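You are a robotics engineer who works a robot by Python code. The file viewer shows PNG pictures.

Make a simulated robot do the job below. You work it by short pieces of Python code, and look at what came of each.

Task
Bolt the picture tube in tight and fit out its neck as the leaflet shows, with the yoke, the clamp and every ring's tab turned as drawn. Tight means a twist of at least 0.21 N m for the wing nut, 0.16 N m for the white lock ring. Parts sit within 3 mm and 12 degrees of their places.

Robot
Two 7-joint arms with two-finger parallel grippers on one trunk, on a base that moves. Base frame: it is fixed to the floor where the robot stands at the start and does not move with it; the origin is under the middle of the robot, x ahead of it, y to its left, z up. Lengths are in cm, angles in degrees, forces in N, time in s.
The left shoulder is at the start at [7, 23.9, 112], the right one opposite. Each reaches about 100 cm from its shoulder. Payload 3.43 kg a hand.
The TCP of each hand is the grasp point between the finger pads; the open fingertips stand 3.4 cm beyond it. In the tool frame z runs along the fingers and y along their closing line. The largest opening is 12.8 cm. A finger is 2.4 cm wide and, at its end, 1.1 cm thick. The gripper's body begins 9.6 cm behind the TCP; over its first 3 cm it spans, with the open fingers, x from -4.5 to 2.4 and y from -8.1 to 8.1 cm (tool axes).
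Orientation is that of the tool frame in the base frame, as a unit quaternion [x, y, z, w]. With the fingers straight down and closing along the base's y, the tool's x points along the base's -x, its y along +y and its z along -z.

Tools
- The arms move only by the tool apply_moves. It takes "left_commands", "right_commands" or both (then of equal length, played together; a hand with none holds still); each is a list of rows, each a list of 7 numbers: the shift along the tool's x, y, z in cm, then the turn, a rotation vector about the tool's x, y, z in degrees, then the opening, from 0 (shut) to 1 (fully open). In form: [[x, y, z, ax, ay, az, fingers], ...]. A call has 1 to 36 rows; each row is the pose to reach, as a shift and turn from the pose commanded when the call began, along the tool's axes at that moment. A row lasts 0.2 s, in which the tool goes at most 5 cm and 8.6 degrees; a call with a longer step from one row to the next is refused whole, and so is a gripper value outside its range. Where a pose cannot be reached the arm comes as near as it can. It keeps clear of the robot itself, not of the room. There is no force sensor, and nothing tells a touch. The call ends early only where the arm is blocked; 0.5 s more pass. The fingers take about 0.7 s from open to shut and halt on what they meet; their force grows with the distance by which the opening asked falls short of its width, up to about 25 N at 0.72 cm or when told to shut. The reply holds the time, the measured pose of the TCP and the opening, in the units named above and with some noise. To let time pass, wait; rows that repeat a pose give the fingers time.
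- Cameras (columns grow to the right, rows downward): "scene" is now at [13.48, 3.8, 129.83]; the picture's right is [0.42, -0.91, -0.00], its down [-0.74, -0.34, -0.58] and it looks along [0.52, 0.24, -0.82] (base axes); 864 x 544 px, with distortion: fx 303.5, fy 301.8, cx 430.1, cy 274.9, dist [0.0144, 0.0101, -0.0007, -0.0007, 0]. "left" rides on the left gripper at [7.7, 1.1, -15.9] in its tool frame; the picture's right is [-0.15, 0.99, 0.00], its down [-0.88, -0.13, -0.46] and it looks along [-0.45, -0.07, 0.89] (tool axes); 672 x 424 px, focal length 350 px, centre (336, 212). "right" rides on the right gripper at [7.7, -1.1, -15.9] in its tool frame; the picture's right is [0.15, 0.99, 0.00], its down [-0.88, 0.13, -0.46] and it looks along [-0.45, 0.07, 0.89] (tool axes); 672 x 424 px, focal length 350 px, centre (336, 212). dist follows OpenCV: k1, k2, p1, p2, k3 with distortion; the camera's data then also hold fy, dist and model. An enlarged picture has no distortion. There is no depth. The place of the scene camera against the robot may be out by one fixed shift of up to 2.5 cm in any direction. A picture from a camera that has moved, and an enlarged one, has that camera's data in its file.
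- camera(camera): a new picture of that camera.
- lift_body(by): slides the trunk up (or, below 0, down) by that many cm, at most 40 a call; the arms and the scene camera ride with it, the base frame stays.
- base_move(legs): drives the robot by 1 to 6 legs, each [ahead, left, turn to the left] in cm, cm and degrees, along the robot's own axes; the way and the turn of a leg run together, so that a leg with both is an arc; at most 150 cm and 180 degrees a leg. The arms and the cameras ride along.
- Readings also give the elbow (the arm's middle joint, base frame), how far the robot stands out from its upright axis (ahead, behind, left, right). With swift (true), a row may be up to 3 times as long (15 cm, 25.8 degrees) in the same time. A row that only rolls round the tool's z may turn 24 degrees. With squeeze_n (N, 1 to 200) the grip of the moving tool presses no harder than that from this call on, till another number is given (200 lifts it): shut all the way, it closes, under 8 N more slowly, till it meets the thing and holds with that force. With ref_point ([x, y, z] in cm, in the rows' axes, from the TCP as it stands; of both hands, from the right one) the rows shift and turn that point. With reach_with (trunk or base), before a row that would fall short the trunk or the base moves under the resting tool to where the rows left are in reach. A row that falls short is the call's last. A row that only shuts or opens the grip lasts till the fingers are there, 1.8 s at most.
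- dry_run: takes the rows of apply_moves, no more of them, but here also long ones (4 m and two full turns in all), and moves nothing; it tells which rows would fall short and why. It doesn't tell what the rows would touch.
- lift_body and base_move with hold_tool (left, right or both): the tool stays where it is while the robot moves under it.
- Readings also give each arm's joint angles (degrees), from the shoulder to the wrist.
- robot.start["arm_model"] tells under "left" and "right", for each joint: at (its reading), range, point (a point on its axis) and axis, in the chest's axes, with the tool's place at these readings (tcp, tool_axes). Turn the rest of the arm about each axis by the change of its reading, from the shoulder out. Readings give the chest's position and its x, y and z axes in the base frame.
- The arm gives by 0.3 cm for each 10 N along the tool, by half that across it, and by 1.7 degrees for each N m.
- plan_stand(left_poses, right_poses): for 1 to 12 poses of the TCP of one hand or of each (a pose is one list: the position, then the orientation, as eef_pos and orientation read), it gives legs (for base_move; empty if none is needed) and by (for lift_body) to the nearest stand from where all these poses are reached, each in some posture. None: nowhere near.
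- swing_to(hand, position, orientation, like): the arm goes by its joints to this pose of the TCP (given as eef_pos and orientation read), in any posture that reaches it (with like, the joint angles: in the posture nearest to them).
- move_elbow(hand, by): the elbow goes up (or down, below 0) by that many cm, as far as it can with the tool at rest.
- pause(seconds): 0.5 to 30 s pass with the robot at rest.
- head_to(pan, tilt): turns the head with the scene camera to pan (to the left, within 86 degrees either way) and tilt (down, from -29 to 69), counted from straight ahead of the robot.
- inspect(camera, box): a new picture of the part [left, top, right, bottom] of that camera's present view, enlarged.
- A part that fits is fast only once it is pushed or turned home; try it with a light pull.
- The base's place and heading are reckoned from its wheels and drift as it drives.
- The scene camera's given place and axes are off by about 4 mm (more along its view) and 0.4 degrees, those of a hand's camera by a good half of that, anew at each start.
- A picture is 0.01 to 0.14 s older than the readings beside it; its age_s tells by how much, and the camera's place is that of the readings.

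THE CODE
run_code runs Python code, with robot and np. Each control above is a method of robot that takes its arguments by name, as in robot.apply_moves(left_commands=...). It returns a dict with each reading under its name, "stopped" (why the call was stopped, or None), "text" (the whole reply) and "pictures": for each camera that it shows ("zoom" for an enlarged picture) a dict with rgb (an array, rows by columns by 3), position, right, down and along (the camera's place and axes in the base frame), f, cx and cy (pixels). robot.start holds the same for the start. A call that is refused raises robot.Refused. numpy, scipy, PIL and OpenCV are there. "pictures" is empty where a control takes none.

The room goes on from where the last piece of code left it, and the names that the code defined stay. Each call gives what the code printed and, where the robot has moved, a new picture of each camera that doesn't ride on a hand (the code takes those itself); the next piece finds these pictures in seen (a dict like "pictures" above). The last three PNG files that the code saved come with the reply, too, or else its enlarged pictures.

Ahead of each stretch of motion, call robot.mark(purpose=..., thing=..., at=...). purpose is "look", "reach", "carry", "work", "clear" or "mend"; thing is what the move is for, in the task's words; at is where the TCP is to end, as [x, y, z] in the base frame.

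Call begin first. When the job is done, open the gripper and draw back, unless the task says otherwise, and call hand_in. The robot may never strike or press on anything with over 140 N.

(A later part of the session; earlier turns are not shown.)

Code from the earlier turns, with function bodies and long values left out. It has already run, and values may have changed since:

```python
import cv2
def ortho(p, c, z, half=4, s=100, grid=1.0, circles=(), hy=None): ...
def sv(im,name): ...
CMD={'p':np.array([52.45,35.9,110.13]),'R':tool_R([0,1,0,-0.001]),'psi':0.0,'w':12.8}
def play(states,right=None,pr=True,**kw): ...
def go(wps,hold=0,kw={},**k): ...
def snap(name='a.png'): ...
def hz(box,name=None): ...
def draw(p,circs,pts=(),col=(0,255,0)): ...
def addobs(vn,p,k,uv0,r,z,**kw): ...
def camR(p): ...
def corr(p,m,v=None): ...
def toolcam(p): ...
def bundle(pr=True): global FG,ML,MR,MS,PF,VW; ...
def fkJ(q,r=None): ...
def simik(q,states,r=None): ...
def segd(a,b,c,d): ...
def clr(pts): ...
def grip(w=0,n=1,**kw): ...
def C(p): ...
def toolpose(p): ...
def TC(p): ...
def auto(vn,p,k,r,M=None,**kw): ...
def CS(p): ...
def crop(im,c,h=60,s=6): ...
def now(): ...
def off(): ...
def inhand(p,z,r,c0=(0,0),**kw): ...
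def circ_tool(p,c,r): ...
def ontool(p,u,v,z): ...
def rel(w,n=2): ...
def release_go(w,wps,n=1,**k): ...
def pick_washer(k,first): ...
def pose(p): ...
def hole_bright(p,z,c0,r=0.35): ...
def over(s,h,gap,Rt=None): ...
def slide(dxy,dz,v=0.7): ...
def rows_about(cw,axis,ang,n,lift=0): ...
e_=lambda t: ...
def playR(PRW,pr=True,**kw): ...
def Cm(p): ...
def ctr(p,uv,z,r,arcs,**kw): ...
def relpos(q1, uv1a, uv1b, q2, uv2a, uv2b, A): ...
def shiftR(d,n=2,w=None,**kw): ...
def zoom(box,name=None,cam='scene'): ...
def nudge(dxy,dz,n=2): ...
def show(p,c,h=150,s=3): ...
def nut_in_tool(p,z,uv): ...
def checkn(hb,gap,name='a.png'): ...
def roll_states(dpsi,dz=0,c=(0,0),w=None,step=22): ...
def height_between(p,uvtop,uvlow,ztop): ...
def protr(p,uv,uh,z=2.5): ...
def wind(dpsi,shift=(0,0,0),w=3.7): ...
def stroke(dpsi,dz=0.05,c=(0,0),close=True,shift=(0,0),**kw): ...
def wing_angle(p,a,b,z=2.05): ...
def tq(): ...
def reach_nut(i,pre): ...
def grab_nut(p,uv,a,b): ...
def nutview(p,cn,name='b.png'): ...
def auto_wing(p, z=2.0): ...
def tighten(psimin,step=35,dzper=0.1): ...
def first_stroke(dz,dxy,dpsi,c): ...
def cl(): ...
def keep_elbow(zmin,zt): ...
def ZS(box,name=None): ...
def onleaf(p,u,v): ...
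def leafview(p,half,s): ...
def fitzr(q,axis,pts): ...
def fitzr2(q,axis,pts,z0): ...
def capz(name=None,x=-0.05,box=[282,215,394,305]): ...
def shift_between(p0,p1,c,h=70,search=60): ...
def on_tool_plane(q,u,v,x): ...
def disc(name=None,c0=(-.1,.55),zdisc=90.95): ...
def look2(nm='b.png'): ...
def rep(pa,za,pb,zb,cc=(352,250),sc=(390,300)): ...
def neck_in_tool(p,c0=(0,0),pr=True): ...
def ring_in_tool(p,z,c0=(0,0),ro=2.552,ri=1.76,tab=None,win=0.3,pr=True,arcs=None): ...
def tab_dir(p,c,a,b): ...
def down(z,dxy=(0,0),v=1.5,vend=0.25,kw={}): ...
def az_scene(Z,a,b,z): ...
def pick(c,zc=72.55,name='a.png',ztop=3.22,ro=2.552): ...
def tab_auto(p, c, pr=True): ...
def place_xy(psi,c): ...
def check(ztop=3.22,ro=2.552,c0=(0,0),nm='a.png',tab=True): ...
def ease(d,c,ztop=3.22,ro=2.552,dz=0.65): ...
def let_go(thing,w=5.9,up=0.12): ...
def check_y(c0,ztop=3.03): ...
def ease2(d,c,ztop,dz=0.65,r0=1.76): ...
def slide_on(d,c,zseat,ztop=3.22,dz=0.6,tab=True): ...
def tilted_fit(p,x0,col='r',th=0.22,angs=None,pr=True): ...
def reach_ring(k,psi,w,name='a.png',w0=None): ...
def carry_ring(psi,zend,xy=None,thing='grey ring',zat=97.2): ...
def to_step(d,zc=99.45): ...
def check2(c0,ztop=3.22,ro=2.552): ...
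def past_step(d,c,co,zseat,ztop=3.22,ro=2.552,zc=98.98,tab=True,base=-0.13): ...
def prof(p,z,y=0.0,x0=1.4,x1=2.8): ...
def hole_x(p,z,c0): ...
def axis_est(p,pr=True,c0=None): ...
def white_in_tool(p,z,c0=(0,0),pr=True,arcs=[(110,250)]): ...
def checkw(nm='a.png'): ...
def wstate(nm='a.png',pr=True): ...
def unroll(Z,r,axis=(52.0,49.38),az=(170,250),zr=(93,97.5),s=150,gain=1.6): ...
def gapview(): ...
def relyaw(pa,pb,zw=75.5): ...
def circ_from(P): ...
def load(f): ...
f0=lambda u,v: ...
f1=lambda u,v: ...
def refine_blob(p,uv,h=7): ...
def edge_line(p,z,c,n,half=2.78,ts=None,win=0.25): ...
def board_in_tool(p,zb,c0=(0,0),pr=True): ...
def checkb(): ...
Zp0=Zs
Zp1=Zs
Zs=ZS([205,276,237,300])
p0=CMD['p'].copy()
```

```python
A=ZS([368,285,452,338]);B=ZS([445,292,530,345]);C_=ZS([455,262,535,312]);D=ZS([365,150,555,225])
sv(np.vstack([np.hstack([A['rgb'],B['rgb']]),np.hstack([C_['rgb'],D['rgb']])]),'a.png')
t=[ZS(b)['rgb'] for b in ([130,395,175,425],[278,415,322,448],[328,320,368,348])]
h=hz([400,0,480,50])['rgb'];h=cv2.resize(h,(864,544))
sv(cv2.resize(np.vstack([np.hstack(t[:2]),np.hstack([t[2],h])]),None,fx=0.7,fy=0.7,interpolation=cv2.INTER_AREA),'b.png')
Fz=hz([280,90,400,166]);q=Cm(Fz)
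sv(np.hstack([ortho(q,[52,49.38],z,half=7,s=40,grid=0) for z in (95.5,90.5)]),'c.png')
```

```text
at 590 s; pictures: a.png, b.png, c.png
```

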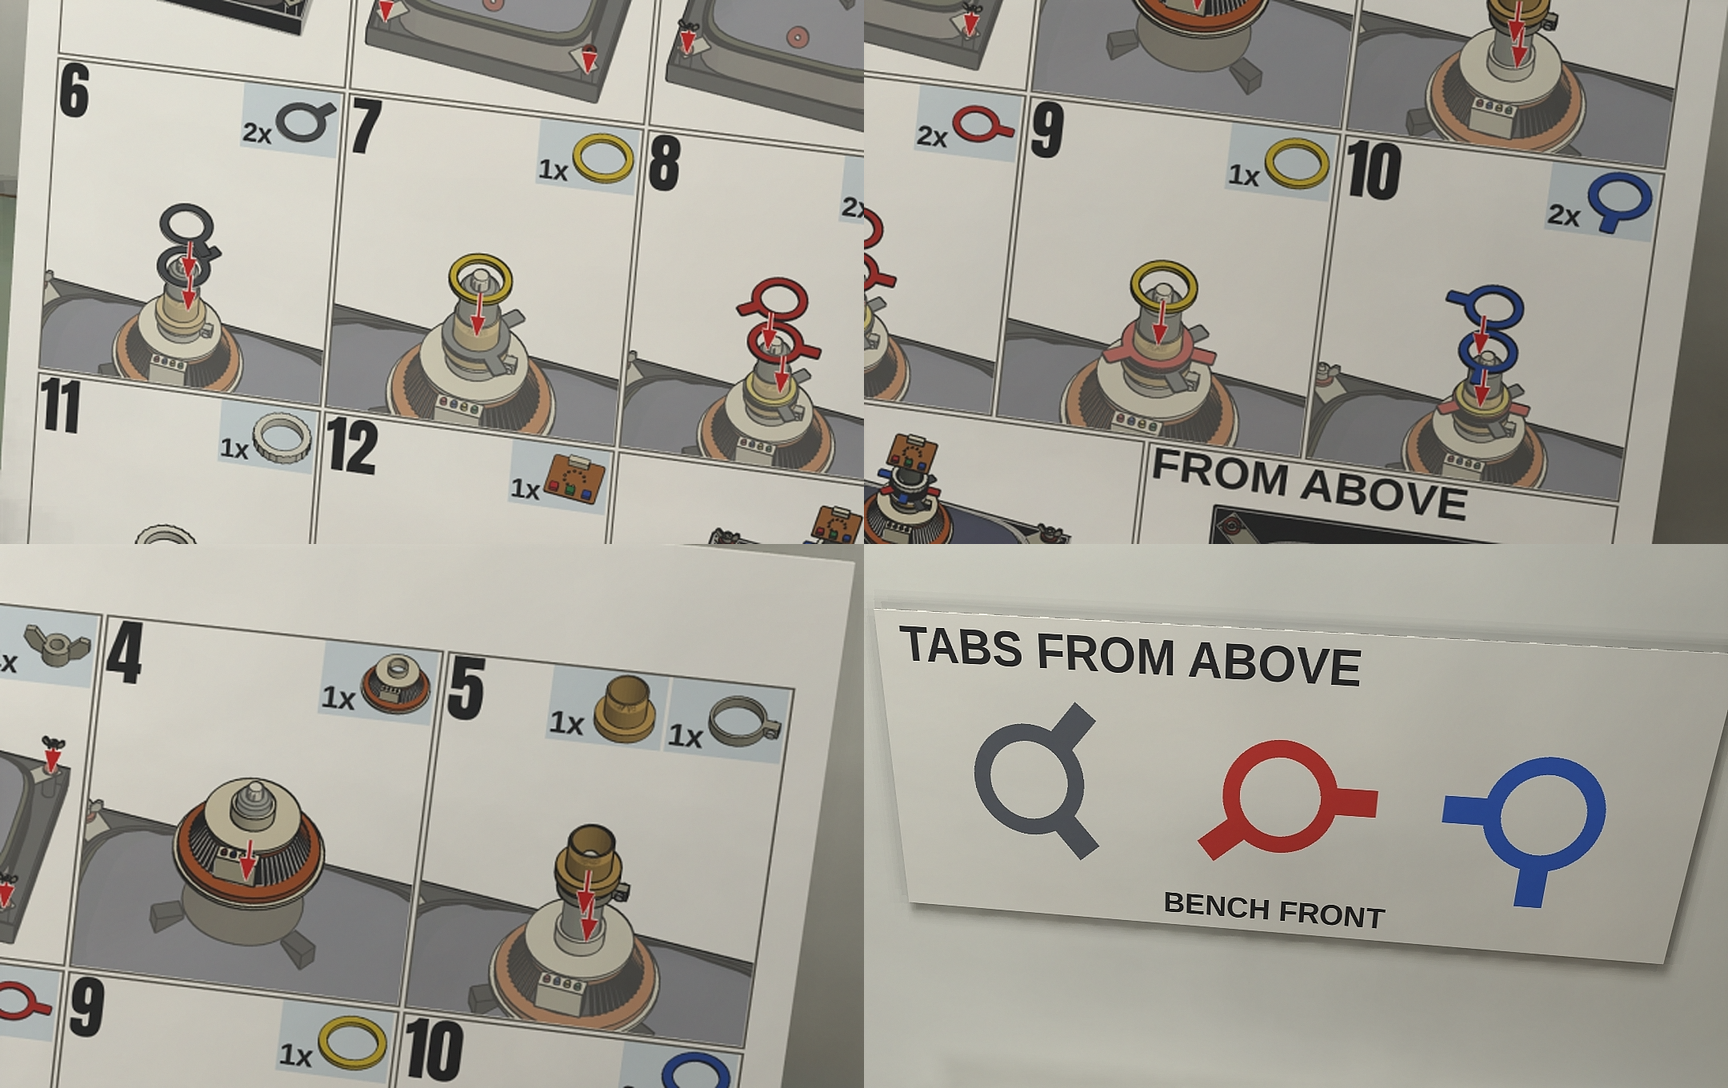

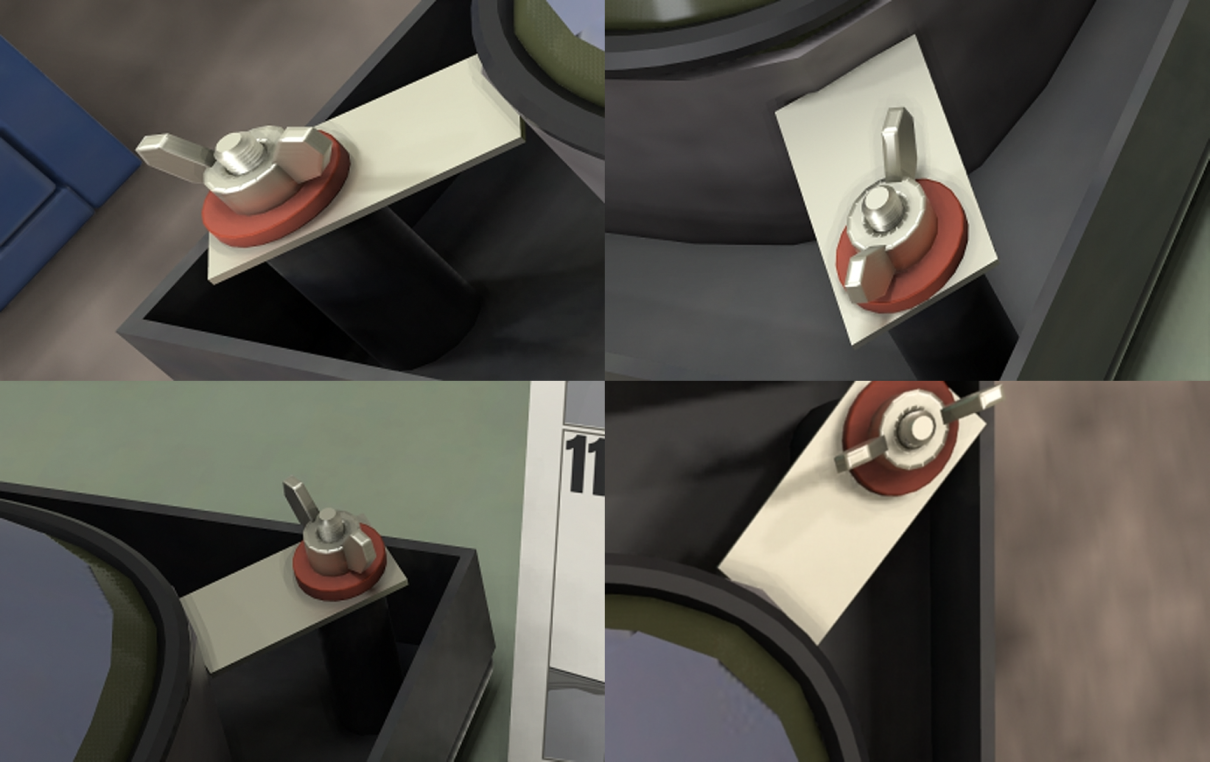

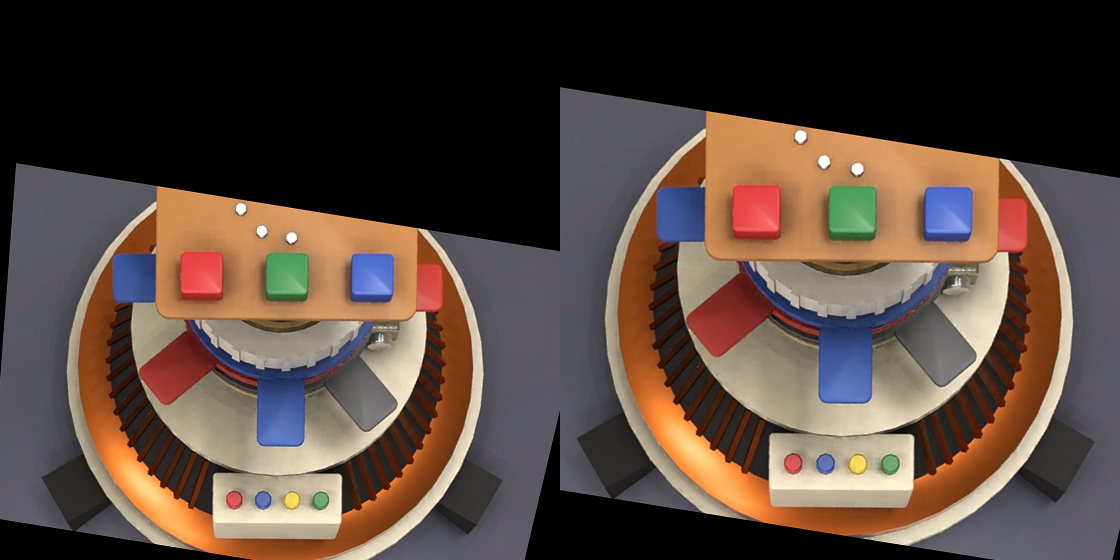

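Request:
hand_in()

```text
Handed in.
```

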